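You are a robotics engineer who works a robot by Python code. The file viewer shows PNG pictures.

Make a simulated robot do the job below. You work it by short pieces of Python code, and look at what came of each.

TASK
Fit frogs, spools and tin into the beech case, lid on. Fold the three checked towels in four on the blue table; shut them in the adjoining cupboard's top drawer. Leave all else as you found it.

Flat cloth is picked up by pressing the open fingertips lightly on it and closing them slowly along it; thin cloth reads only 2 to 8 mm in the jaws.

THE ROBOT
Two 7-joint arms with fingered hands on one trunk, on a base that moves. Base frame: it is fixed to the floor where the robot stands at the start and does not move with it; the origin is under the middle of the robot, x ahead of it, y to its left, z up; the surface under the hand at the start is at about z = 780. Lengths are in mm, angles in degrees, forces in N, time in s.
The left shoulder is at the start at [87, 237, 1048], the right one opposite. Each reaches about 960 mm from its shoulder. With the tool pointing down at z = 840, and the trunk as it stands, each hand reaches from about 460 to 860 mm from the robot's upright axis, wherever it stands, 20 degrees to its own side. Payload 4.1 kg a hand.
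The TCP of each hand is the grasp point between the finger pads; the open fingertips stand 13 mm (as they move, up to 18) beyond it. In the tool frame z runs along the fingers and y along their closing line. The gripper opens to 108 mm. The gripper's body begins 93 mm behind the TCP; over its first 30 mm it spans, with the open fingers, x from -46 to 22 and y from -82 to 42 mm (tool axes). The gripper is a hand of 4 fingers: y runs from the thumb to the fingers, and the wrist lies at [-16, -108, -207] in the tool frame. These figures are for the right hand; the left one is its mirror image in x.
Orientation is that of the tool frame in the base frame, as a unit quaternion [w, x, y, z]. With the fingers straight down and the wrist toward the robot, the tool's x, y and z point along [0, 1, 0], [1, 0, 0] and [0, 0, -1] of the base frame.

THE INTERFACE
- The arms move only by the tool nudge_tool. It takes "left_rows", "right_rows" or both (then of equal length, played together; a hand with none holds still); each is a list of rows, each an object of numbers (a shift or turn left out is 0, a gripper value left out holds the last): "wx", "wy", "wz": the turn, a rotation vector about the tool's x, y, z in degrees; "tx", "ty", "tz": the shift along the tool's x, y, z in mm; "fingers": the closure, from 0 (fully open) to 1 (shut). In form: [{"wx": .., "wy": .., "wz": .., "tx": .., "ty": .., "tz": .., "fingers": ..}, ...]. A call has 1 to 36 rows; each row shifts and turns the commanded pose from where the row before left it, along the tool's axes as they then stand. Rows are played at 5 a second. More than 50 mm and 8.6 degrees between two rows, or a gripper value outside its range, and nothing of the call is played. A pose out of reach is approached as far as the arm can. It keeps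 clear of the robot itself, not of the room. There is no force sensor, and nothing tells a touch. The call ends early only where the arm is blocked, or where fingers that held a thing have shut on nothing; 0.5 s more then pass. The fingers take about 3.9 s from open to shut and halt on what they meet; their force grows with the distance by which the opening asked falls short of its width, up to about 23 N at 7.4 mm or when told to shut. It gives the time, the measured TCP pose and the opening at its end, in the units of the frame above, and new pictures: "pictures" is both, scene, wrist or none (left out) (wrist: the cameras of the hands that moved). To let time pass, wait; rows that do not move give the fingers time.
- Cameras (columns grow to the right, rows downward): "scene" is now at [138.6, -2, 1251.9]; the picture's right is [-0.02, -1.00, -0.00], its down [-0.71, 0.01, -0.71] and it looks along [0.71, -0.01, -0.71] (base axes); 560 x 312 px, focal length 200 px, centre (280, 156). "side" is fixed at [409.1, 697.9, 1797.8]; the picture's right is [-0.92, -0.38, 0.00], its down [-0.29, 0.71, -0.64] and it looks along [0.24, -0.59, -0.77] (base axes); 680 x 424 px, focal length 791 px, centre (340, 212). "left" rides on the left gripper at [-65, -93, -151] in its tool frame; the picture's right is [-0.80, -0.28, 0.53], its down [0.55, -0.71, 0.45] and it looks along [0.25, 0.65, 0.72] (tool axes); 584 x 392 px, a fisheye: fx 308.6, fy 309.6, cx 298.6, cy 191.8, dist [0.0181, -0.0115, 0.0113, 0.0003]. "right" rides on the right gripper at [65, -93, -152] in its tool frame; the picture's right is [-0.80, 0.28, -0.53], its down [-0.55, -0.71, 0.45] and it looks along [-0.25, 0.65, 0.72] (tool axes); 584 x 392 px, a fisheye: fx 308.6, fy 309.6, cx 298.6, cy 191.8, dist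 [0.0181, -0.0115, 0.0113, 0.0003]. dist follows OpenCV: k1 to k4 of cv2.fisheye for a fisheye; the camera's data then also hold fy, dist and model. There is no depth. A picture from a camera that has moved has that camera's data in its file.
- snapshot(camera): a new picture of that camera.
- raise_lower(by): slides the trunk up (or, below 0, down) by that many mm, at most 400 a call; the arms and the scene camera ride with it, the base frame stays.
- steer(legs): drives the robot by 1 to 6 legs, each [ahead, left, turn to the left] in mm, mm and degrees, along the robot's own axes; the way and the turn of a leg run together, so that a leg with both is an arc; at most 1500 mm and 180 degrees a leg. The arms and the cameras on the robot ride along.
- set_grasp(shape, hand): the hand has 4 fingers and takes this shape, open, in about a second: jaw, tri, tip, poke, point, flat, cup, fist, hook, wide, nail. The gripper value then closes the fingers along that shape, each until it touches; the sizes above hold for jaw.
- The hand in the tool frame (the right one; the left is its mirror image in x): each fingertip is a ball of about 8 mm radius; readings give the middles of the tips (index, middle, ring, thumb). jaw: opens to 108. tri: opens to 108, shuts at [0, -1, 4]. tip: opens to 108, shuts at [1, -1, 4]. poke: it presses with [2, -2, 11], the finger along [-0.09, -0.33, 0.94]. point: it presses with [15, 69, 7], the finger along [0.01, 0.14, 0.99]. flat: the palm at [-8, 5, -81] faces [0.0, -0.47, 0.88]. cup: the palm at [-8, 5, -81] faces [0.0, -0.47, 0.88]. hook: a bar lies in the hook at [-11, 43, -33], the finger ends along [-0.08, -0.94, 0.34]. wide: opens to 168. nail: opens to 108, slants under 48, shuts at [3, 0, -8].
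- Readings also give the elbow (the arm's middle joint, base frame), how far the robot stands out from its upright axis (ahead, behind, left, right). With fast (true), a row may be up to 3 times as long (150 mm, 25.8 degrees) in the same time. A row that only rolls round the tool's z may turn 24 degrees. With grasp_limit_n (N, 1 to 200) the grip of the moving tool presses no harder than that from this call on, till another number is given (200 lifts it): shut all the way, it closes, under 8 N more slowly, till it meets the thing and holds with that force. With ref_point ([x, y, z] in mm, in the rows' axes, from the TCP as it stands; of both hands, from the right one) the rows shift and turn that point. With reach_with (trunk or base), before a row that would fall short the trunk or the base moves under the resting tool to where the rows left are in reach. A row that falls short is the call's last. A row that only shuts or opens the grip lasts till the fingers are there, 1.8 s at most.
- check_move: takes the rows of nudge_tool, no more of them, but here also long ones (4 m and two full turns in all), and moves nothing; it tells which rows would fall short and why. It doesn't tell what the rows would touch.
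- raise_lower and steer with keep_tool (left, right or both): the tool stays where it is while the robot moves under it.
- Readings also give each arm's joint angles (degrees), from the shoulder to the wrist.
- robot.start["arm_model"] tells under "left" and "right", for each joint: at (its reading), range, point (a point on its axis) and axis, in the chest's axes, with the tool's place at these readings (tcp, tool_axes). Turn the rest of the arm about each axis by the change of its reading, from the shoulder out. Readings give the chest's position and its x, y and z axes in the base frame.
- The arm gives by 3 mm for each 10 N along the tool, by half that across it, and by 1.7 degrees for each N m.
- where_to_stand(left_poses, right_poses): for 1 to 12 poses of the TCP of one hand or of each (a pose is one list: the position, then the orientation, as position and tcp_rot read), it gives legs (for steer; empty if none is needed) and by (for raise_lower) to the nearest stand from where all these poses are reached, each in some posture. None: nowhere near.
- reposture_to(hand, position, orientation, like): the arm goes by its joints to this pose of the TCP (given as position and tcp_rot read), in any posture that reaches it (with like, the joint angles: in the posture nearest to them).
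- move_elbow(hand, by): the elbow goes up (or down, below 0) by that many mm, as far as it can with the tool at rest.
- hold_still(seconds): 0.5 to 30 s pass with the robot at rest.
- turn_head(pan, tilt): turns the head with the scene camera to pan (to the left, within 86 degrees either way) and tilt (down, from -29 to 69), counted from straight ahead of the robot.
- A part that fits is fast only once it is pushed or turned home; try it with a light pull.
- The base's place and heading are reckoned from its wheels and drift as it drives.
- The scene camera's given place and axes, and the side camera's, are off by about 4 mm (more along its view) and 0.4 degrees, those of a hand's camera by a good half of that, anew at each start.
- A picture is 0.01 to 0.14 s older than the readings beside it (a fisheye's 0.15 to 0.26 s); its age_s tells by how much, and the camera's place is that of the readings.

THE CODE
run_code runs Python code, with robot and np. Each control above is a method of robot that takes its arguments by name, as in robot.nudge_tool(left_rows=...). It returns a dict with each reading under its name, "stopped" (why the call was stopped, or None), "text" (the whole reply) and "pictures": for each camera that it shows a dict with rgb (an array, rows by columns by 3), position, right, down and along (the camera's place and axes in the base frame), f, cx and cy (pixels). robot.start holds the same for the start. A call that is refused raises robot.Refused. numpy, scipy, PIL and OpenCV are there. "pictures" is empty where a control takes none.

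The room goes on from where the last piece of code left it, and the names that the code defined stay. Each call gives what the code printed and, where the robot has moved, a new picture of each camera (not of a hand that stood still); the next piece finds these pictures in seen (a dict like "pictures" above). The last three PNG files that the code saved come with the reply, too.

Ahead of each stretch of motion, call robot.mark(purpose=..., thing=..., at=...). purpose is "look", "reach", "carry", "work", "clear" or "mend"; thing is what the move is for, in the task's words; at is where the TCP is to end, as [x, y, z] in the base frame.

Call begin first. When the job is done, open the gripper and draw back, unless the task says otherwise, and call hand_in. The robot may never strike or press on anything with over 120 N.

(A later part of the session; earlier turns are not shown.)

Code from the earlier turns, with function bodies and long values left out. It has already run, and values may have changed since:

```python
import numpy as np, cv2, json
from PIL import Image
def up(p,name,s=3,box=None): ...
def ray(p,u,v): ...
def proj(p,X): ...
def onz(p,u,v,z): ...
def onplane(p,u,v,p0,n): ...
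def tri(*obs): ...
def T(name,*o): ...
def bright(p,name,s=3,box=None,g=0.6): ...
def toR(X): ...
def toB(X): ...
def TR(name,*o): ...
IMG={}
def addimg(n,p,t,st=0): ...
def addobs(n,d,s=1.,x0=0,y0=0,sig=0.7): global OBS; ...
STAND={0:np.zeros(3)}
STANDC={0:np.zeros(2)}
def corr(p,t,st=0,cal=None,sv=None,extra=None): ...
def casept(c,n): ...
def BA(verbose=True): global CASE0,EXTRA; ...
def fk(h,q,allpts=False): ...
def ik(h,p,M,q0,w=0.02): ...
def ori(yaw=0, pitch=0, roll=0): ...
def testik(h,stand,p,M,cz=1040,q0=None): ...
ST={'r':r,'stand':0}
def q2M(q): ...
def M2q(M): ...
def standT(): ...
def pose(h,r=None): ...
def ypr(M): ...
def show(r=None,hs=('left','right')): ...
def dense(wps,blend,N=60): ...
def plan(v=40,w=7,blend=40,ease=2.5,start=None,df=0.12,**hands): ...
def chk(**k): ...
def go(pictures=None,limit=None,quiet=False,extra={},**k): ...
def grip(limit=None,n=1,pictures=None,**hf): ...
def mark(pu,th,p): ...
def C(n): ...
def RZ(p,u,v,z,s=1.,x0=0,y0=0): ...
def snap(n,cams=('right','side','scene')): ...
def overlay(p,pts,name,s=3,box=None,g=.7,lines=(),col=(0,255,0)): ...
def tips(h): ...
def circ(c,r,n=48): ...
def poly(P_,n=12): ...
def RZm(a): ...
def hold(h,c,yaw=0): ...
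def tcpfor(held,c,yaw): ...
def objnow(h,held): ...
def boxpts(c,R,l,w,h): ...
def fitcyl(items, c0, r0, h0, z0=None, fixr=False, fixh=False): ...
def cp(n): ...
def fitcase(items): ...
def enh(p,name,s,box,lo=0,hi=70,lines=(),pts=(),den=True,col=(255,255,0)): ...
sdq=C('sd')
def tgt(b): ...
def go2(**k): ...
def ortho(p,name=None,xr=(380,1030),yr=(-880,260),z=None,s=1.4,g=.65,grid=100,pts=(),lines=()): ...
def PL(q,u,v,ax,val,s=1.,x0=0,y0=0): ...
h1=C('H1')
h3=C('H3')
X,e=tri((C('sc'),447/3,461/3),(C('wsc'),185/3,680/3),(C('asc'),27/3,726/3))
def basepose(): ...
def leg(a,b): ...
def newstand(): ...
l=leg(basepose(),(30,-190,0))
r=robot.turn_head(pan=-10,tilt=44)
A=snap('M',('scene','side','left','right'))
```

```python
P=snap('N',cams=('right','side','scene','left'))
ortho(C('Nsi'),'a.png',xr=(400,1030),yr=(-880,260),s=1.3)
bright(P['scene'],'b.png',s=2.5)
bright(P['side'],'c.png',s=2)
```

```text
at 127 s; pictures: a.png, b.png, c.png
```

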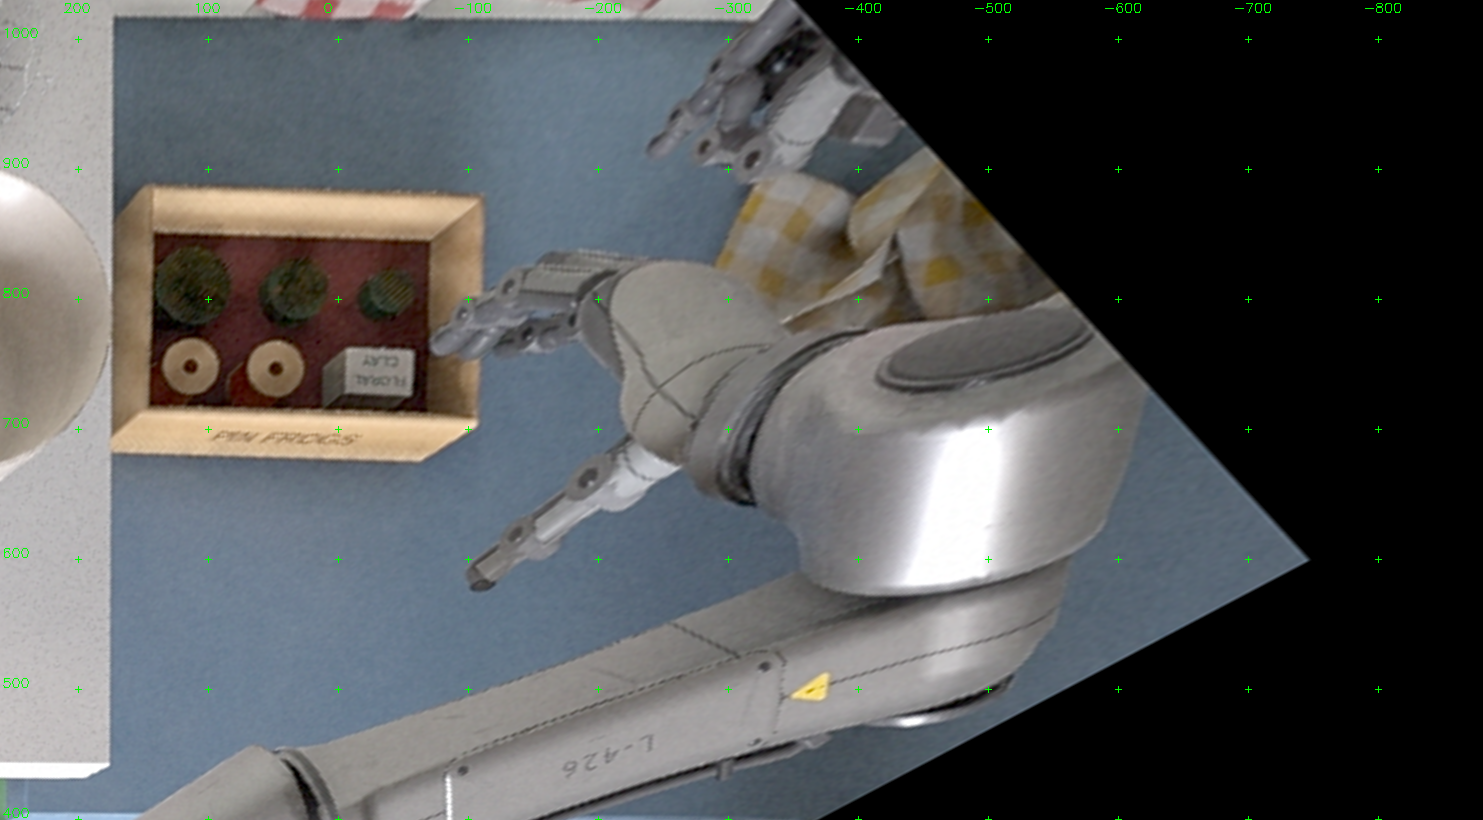

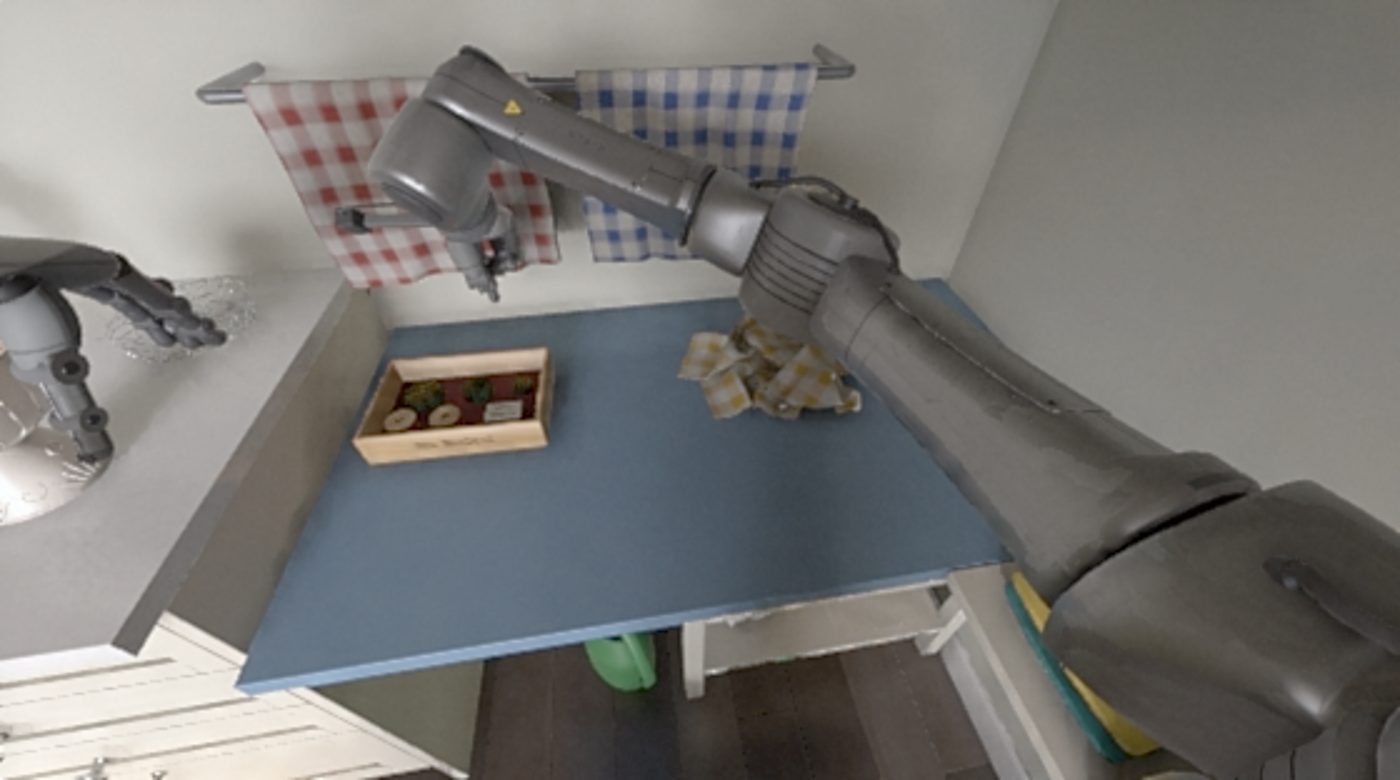

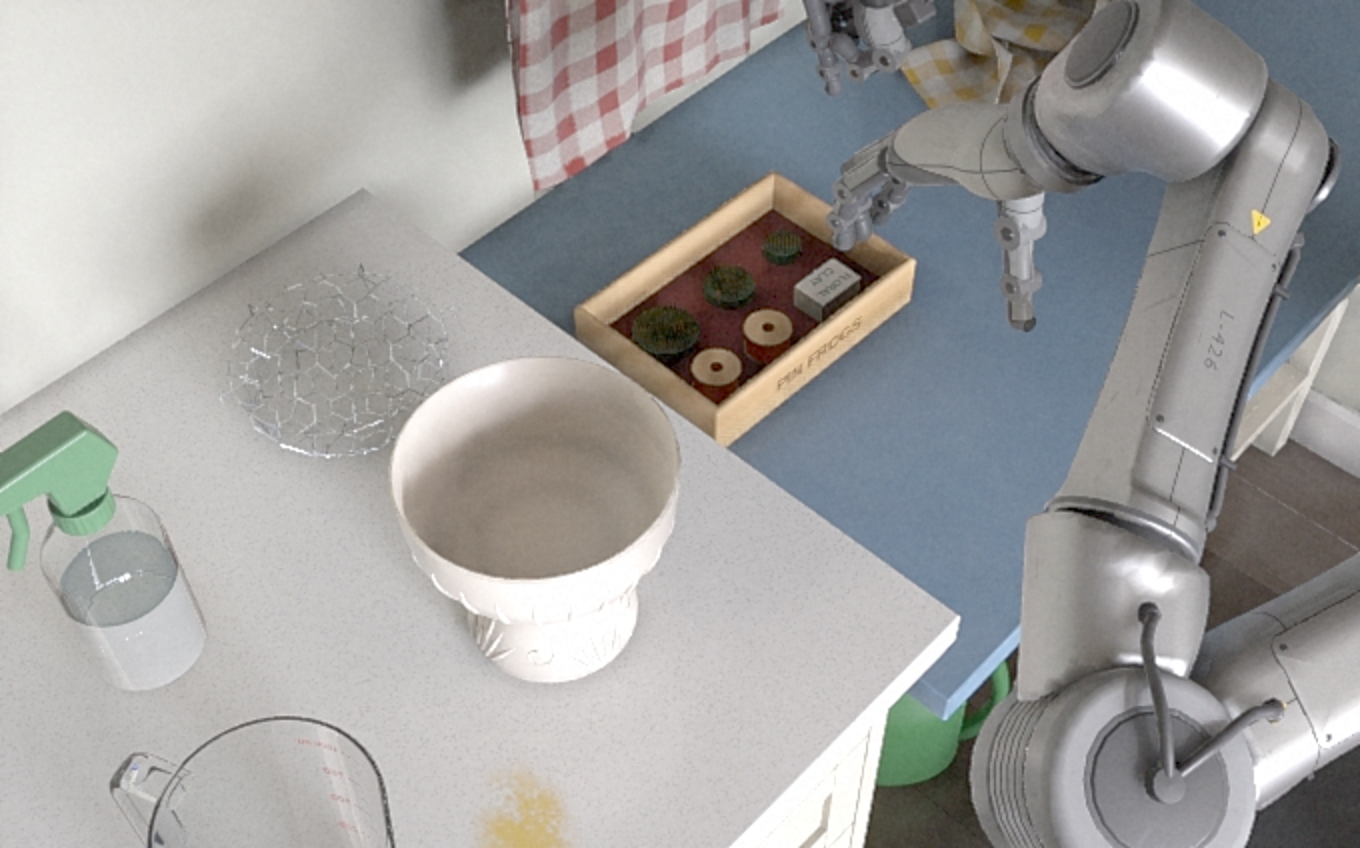

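```python
bright(IMG['Nsc'][0],'a.png',s=12,box=(260,110,360,180),g=.55)
bright(IMG['sd'][0],'b.png',s=7,box=(430,0,620,120),g=.6)
bright(IMG['Nle'][0],'c.png',s=2.2,g=.6)
```

```text
at 127 s; pictures: a.png, b.png, c.png
```

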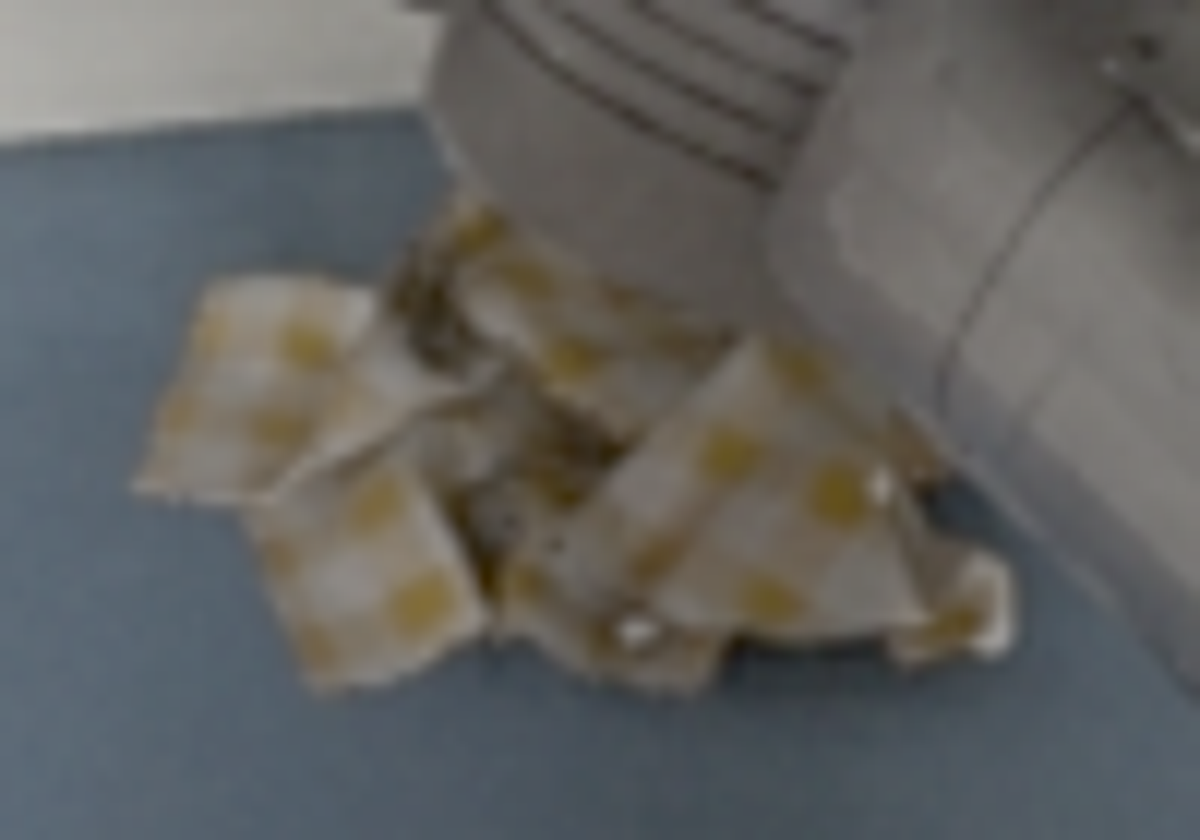

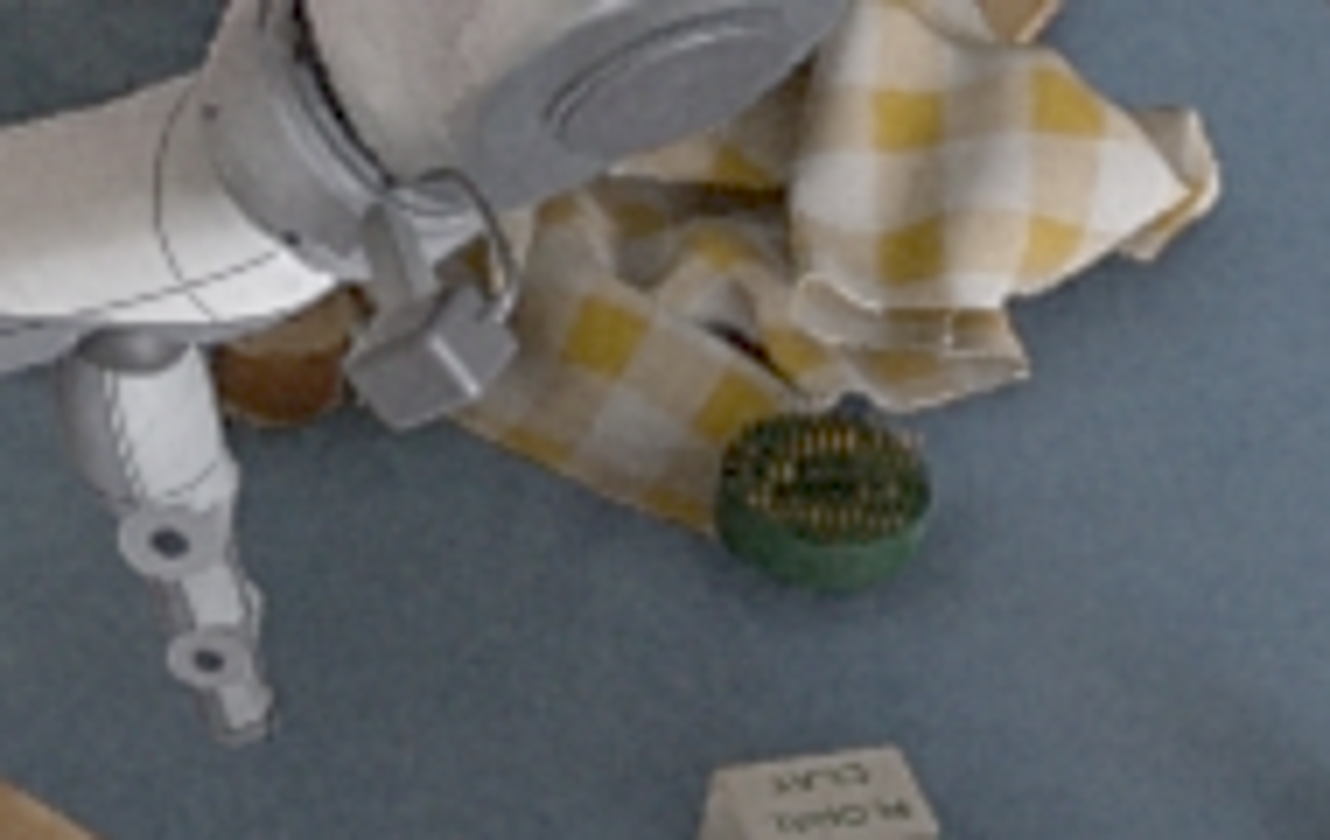

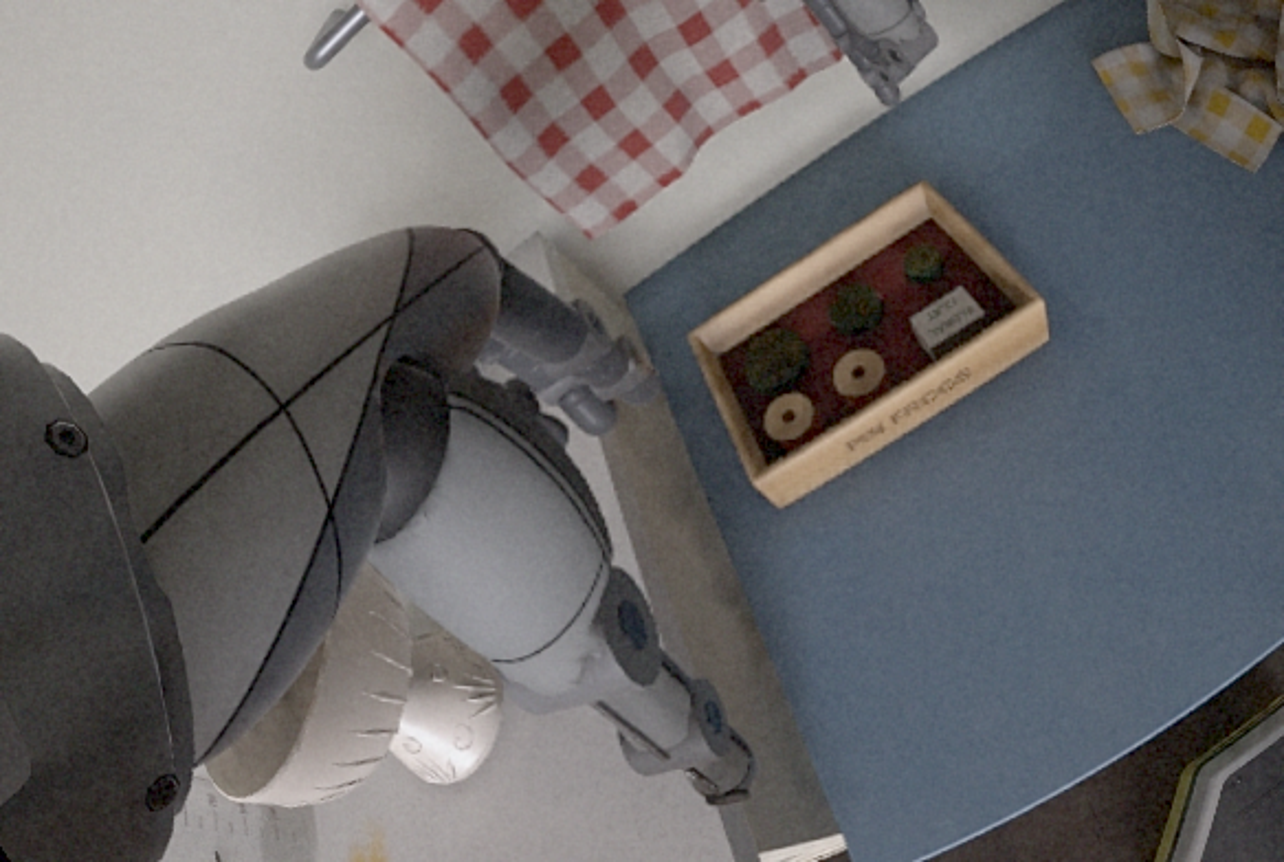

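```python
res=[]
for n in IMG:
    c=C(n)
    for nm,X in (('A',(700,-340,790)),('K',(830,-600,810))):
        b=toB(np.array(X,float)); d=b-c['position']
        if d@c['along']<=0: continue
        u=proj(c,b); H,W=np.asarray(c['rgb']).shape[:2]
        if 20<u[0]<W-20 and 20<u[1]<H-20: res.append((nm,round(np.linalg.norm(d)/c['f'],2),n,u.round()))
res.sort(key=lambda x:(x[0],x[1]))
for r_ in [r_ for r_ in res if r_[0]=='A'][:12]+[r_ for r_ in res if r_[0]=='K'][:12]: print(r_)
```

```text
('A', np.float64(0.69), 'hri', array([299., 225.]))
('A', np.float64(0.84), 'gri', array([268., 254.]))
('A', np.float64(0.84), 'iri', array([270., 257.]))
('A', np.float64(0.97), 'bri', array([371., 126.]))
('A', np.float64(0.97), 'cri', array([370., 126.]))
('A', np.float64(1.16), 'ari', array([311., 178.]))
('A', np.float64(1.2), 'nri', array([390., 107.]))
('A', np.float64(1.3), 'mri', array([364., 128.]))
('A', np.float64(2.04), 'sd', array([533.,  67.]))
('A', np.float64(2.04), 'asi', array([533.,  67.]))
('A', np.float64(2.04), 'bsi', array([533.,  67.]))
('A', np.float64(2.04), 'csi', array([533.,  67.]))
('K', np.float64(1.31), 'Eri', array([460., 194.]))
('K', np.float64(1.37), 'sri', array([512., 313.]))
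('K', np.float64(1.38), 'hri', array([501., 278.]))
('K', np.float64(1.39), 'Dri', array([439., 211.]))
('K', np.float64(1.43), 'rri', array([480., 341.]))
('K', np.float64(1.47), 'gri', array([466., 295.]))
('K', np.float64(1.47), 'iri', array([468., 295.]))
('K', np.float64(1.79), 'bri', array([466.,  70.]))
('K', np.float64(1.79), 'cri', array([466.,  70.]))
('K', np.float64(1.86), 'nri', array([514., 183.]))
('K', np.float64(1.92), 'mri', array([490., 193.]))
('K', np.float64(1.93), 'ari', array([407., 119.]))
at 127 s; pictures: none, as the robot has not moved
```

```python
bright(IMG['hri'][0],'a.png',s=3.4,box=(200,60,584,392),g=.5)
bright(IMG['Dri'][0],'b.png',s=3.4,box=(200,60,584,392),g=.5)
bright(IMG['iri'][0],'c.png',s=3.4,box=(200,60,584,392),g=.5)
```

```text
at 127 s; pictures: a.png, b.png, c.png
```

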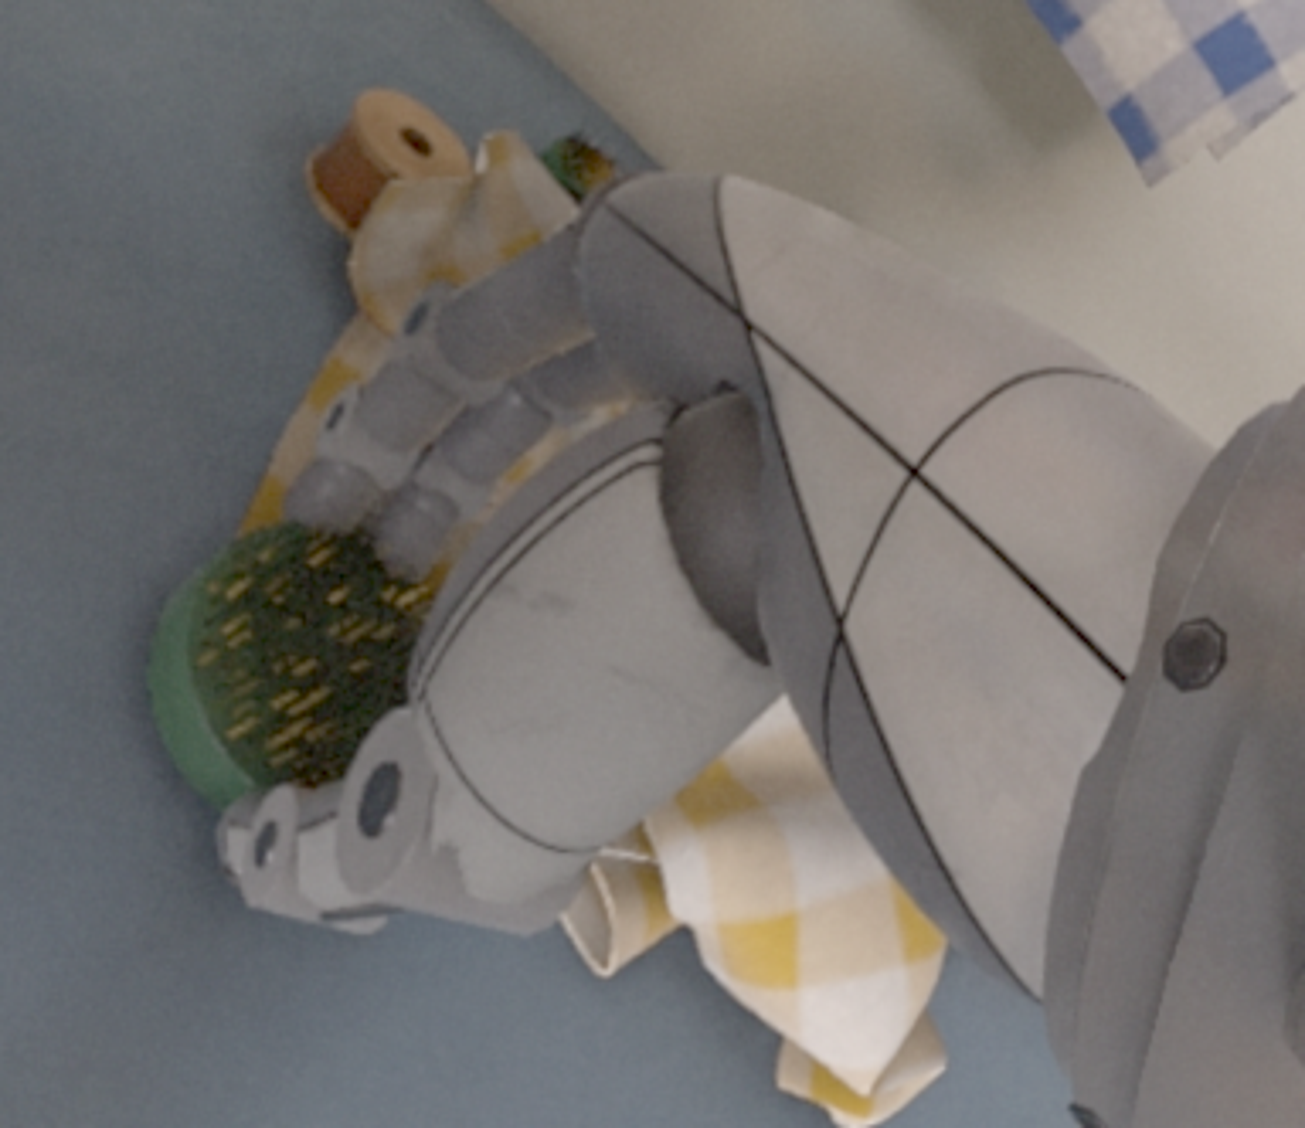

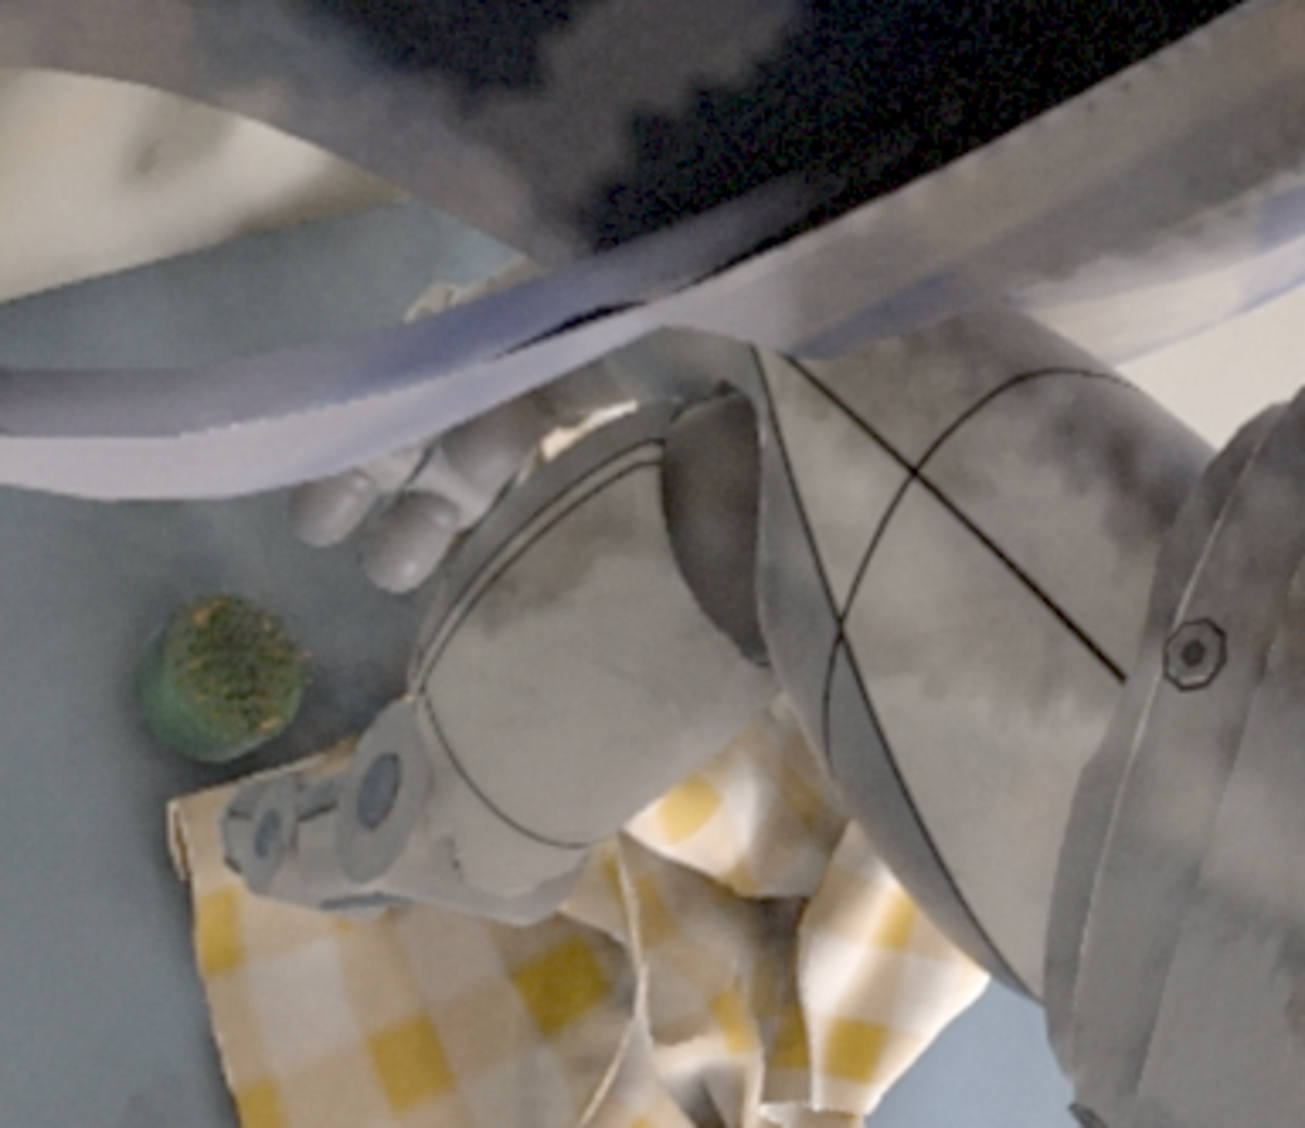

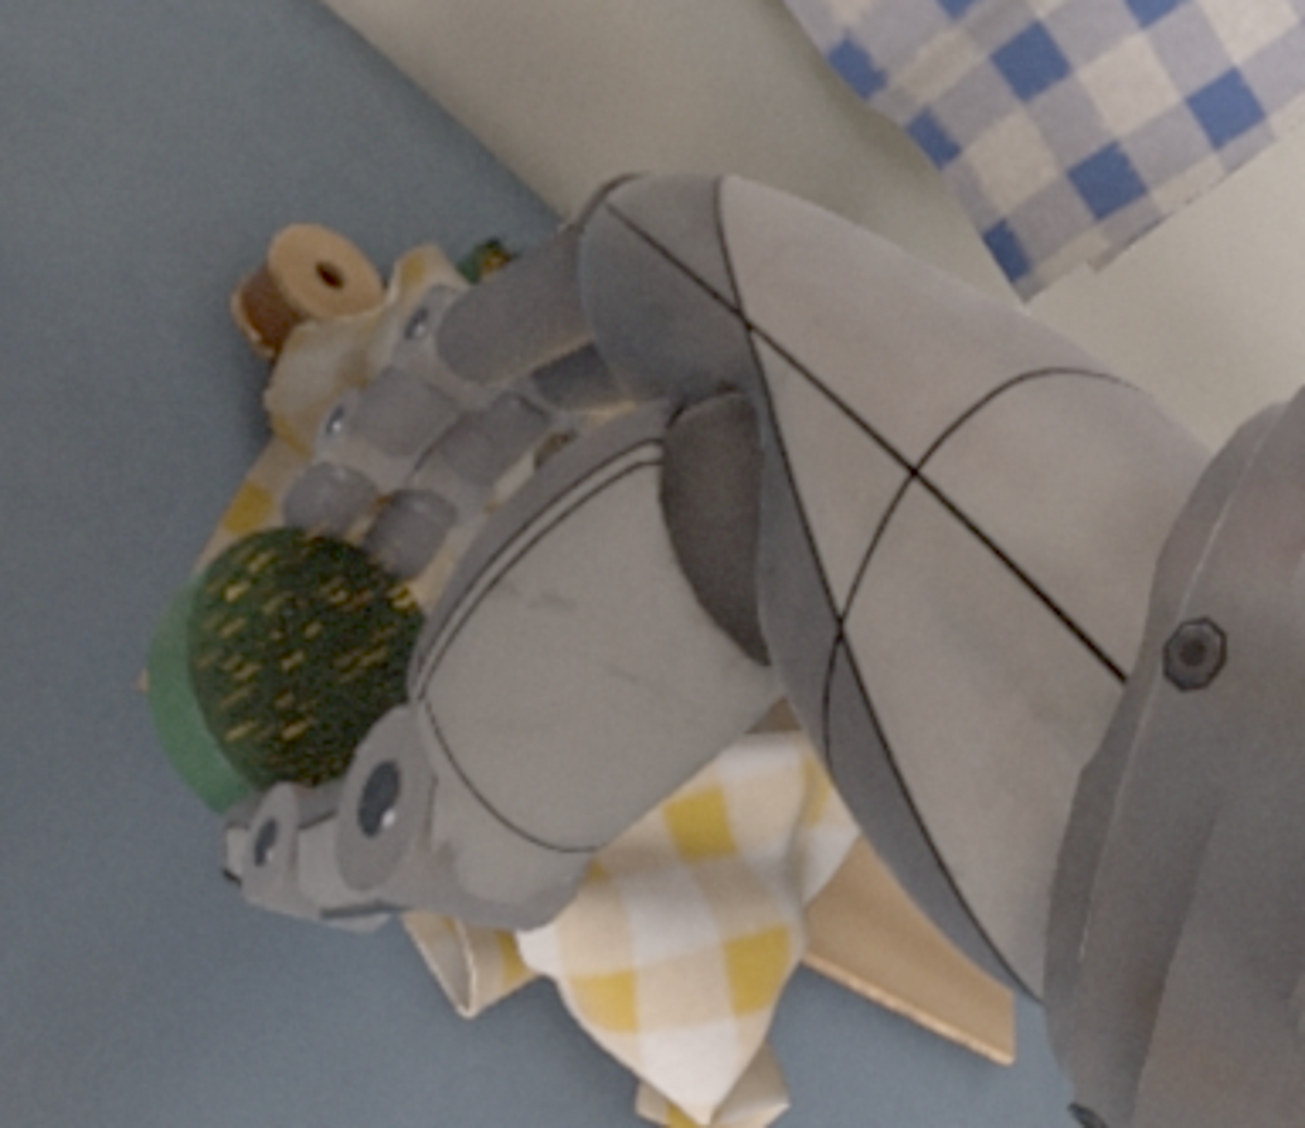

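```python
best=[]
for n in IMG:
    if n.endswith('sc') or n[0]=='H':
        c=C(n); u=proj(c,toB(np.array([800,-520,800.]))); a=np.asarray(c['rgb'])
        x0,y0=int(u[0])-70,int(u[1])-35
        if x0<0 or y0<0 or x0+140>560: continue
        b=a[y0:y0+80,x0:x0+140].astype(float)
        best.append(((b[...,0]-b[...,2]>8).sum(),n,x0,y0))
best.sort(reverse=True); print(best[:8])
_,n,x0,y0=best[0]
bright(IMG[n][0],'a.png',s=9,box=(x0,y0,x0+140,y0+80),g=.55)
bright(IMG['Nle'][0],'b.png',s=11,box=(480,0,584,90),g=.55)
bright(IMG['ari'][0],'c.png',s=3.4,box=(200,30,584,300),g=.5)
```

```text
[(np.int64(5295), 'Dsc', 372, 106), (np.int64(5087), 'Esc', 372, 106), (np.int64(4925), 'Lsc', 372, 106), (np.int64(4367), 'nsc', 311, 83), (np.int64(4349), 'Gsc', 372, 106), (np.int64(4309), 'Isc', 372, 106), (np.int64(4119), 'msc', 311, 83), (np.int64(4032), 'Fsc', 372, 106)]
at 127 s; pictures: a.png, b.png, c.png
```

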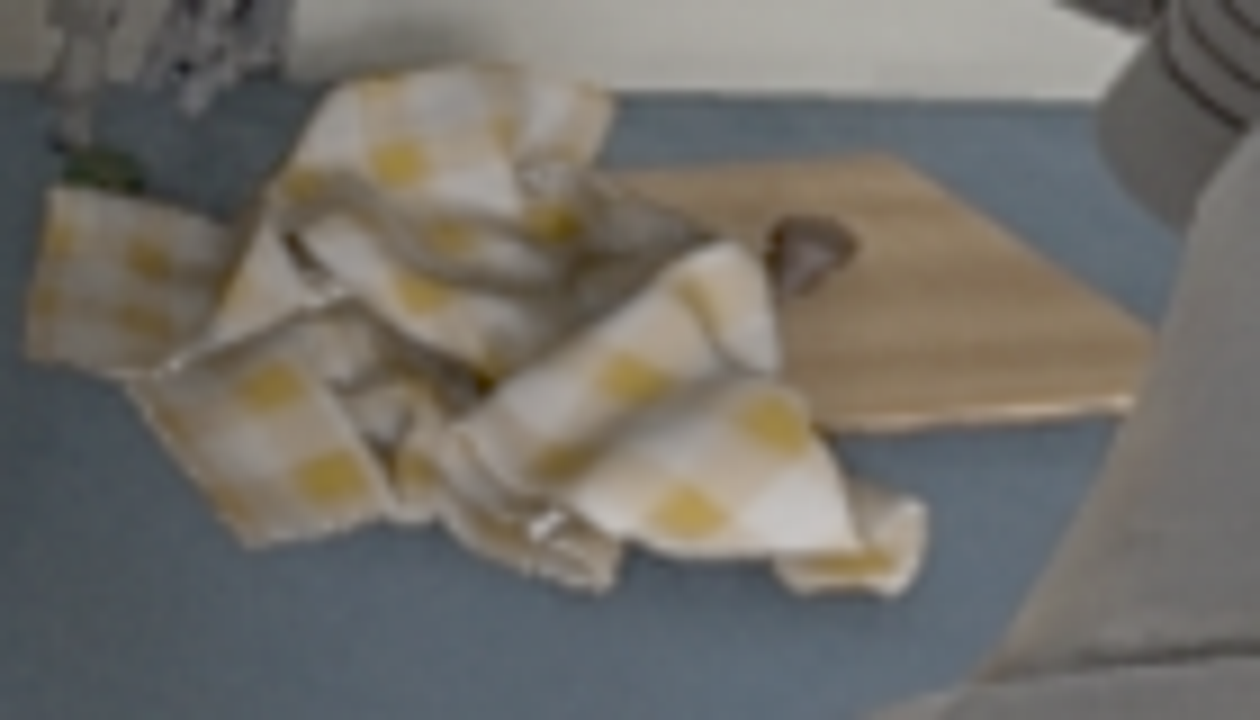

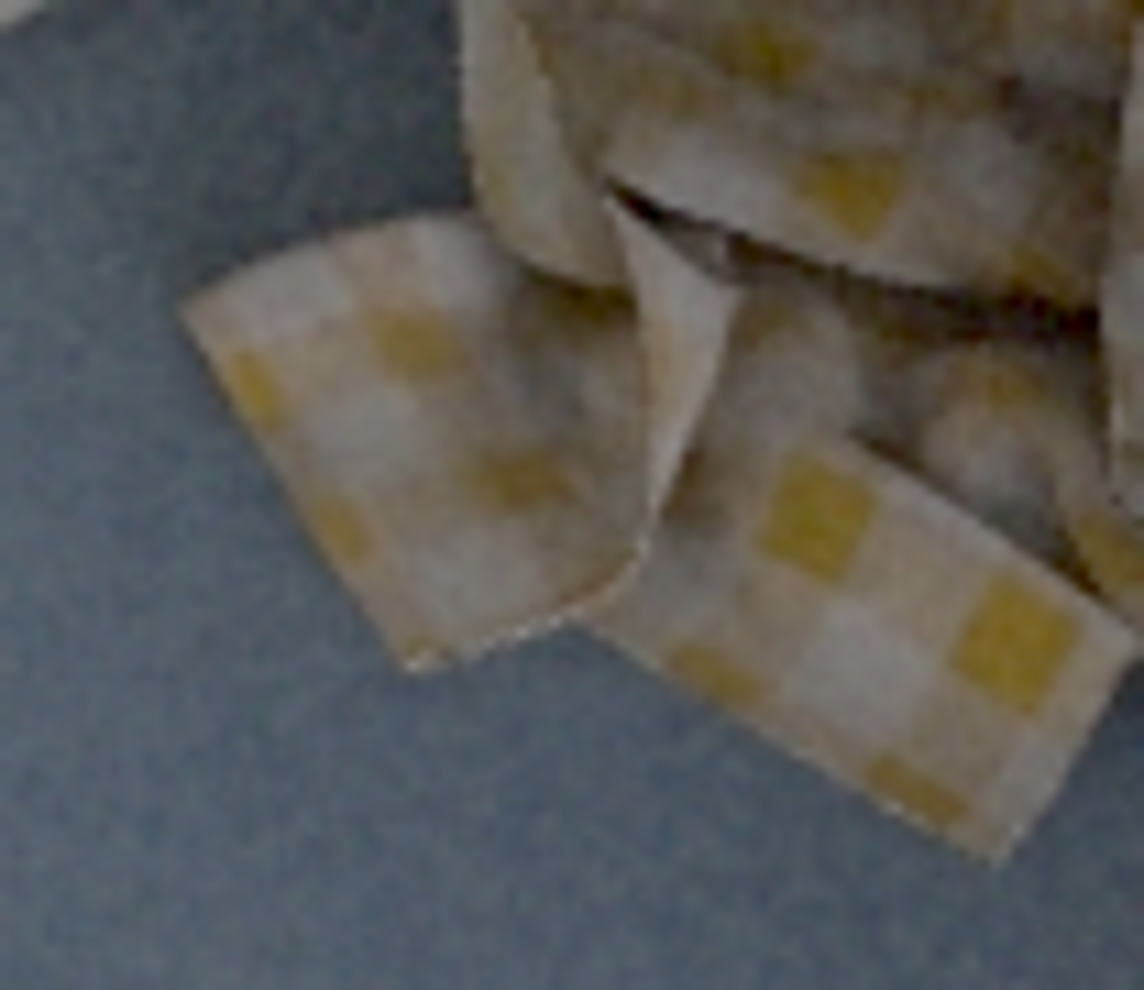

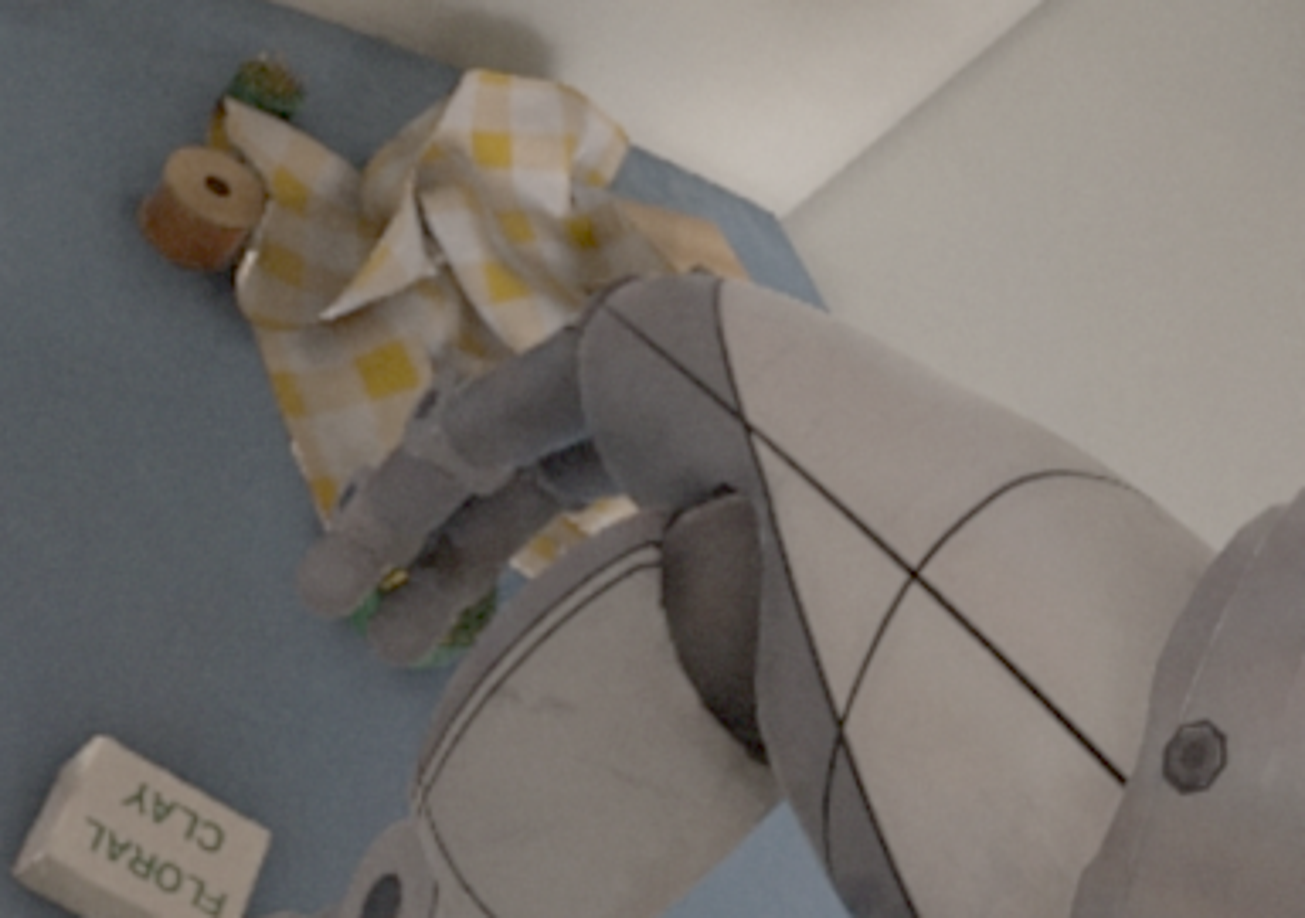

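```python
K0=np.array([830,-610,800.])
def crop(n,X,hw,hh,S,g=.55):
    c=C(n); u=proj(c,toB(np.array(X,float))); x0,y0=int(u[0])-hw,int(u[1])-hh
    a=np.asarray(c['rgb']); pad=np.zeros((a.shape[0]+600,a.shape[1]+600,3),np.uint8); pad[300:-300,300:-300]=a
    b=pad[y0+300:y0+300+2*hh,x0+300:x0+300+2*hw]
    b=((b/255.)**g*255).astype(np.uint8)
    b=np.ascontiguousarray(cv2.resize(b,None,fx=S,fy=S,interpolation=cv2.INTER_CUBIC))
    cv2.putText(b,f'{n} {x0},{y0}',(3,14),0,.5,(0,255,0),1)
    return b,x0,y0
names=[n for n in IMG if (n.endswith('sc') or n[0]=='H')]
print(len(names))
T=[crop(n,K0,40,25,3)[0] for n in names]
while len(T)%6: T.append(np.zeros_like(T[0]))
Image.fromarray(np.vstack([np.hstack(T[i:i+6]) for i in range(0,len(T),6)])).save('a.png')
names=[n for n in IMG if (n.endswith('ri') or n in('rc','lc'))]
T=[]
for n in names:
    try:
        t=crop(n,K0,60,45,2)[0]
        if t.shape==(180,240,3): T.append(t)
    except Exception as e: pass
while len(T)%6: T.append(np.zeros_like(T[0]))
Image.fromarray(np.vstack([np.hstack(T[i:i+6]) for i in range(0,len(T),6)])).save('b.png')
```

```text
42
at 127 s; pictures: a.png, b.png
```

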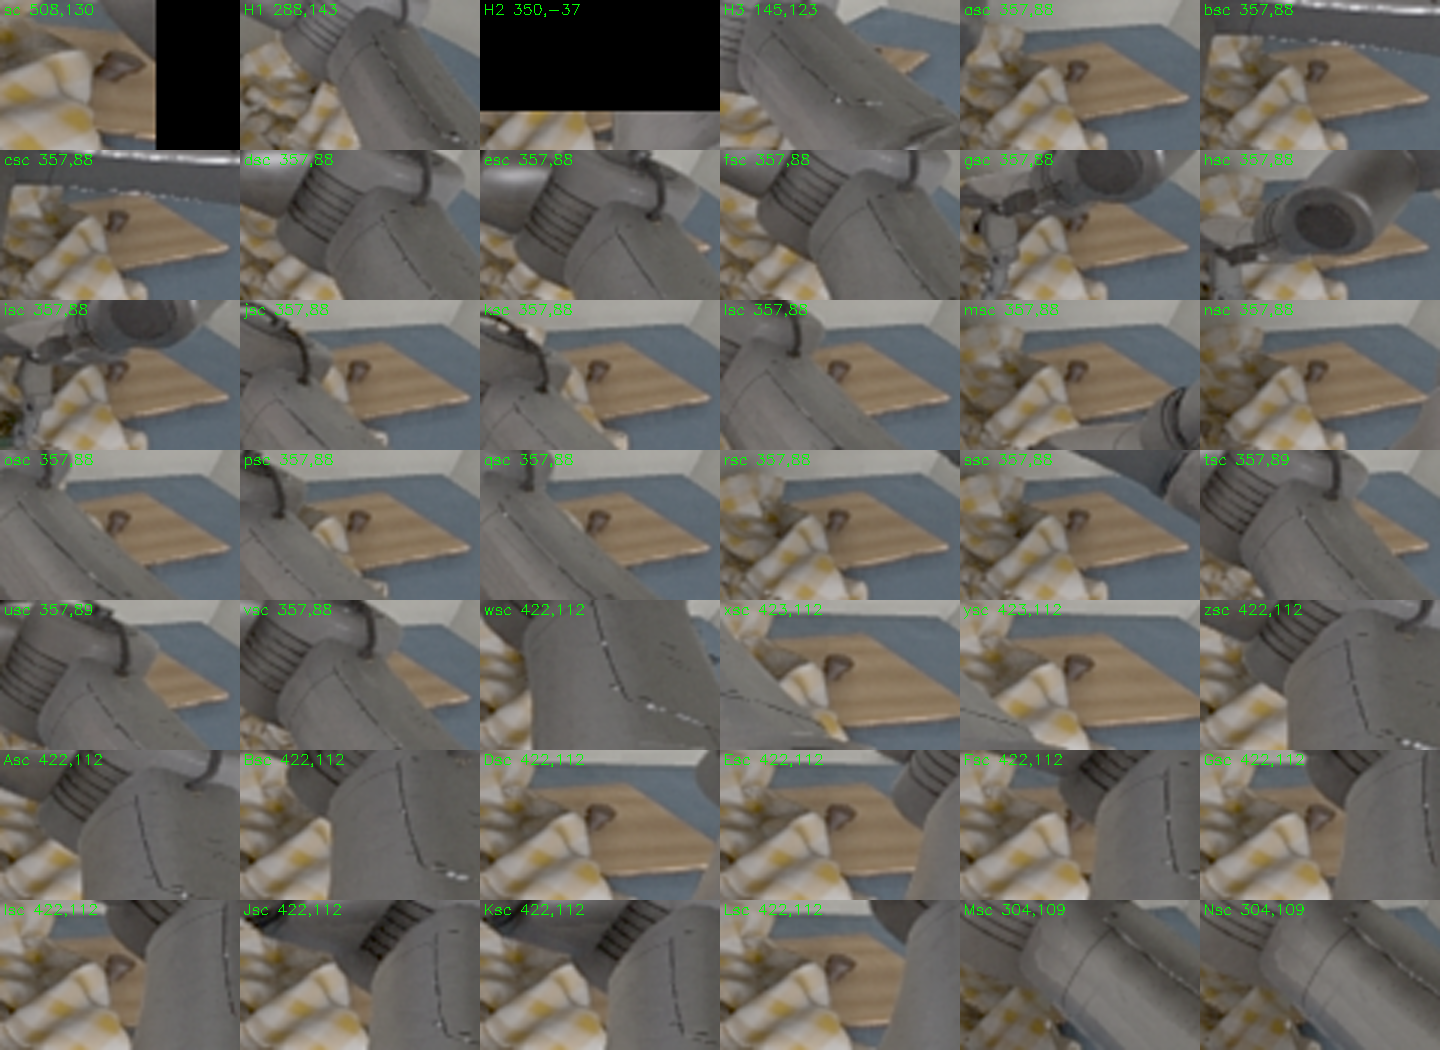

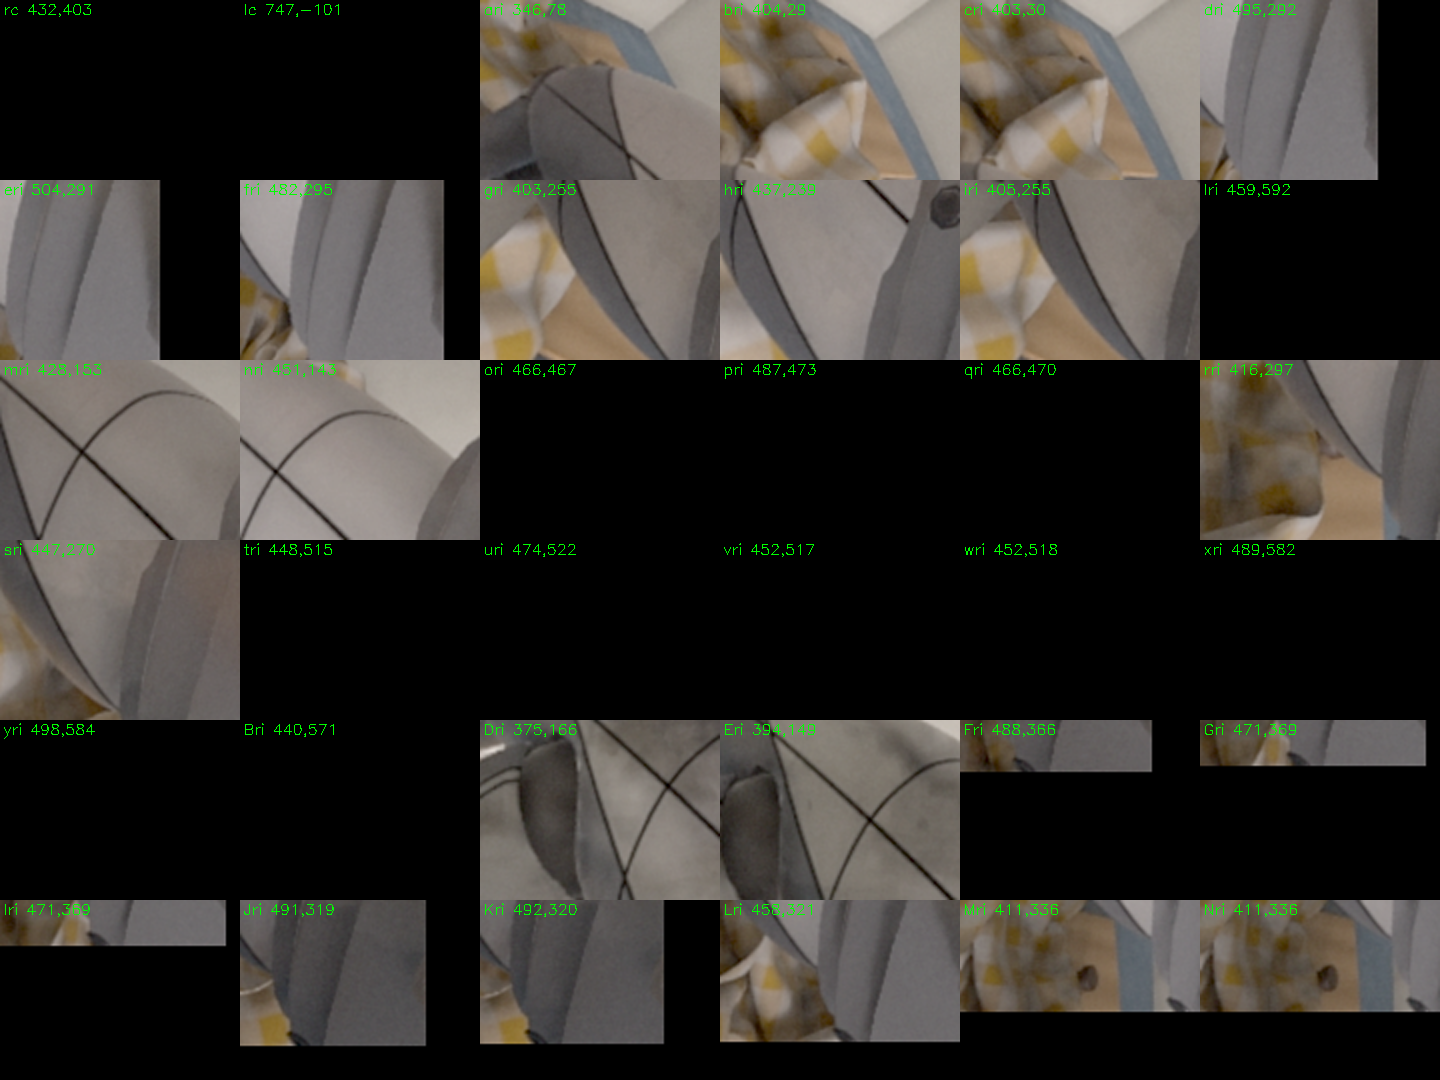

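```python
def avgimg(ns):
    c=dict(C(ns[0])); c['rgb']=np.mean([np.asarray(IMG[n][0]['rgb']).astype(float) for n in ns],0); return c
bright(avgimg(['asc','rsc','ssc','nsc']),'a.png',s=16,box=(360,95,440,140),g=.6)
bright(avgimg(['xsc','ysc']),'b.png',s=16,box=(430,115,510,160),g=.6)
bright(avgimg(['Mri','Nri']),'c.png',s=14,box=(420,330,510,392),g=.5)
print(toR(C('asc')['position']),toR(C('xsc')['position']),toR(C('Nri')['position']))
```

```text
[ 139.     2.5 1250.2] [ 204.3   53.9 1249.4] [ 655.7   30.2 1138.5]
at 127 s; pictures: a.png, b.png, c.png
```

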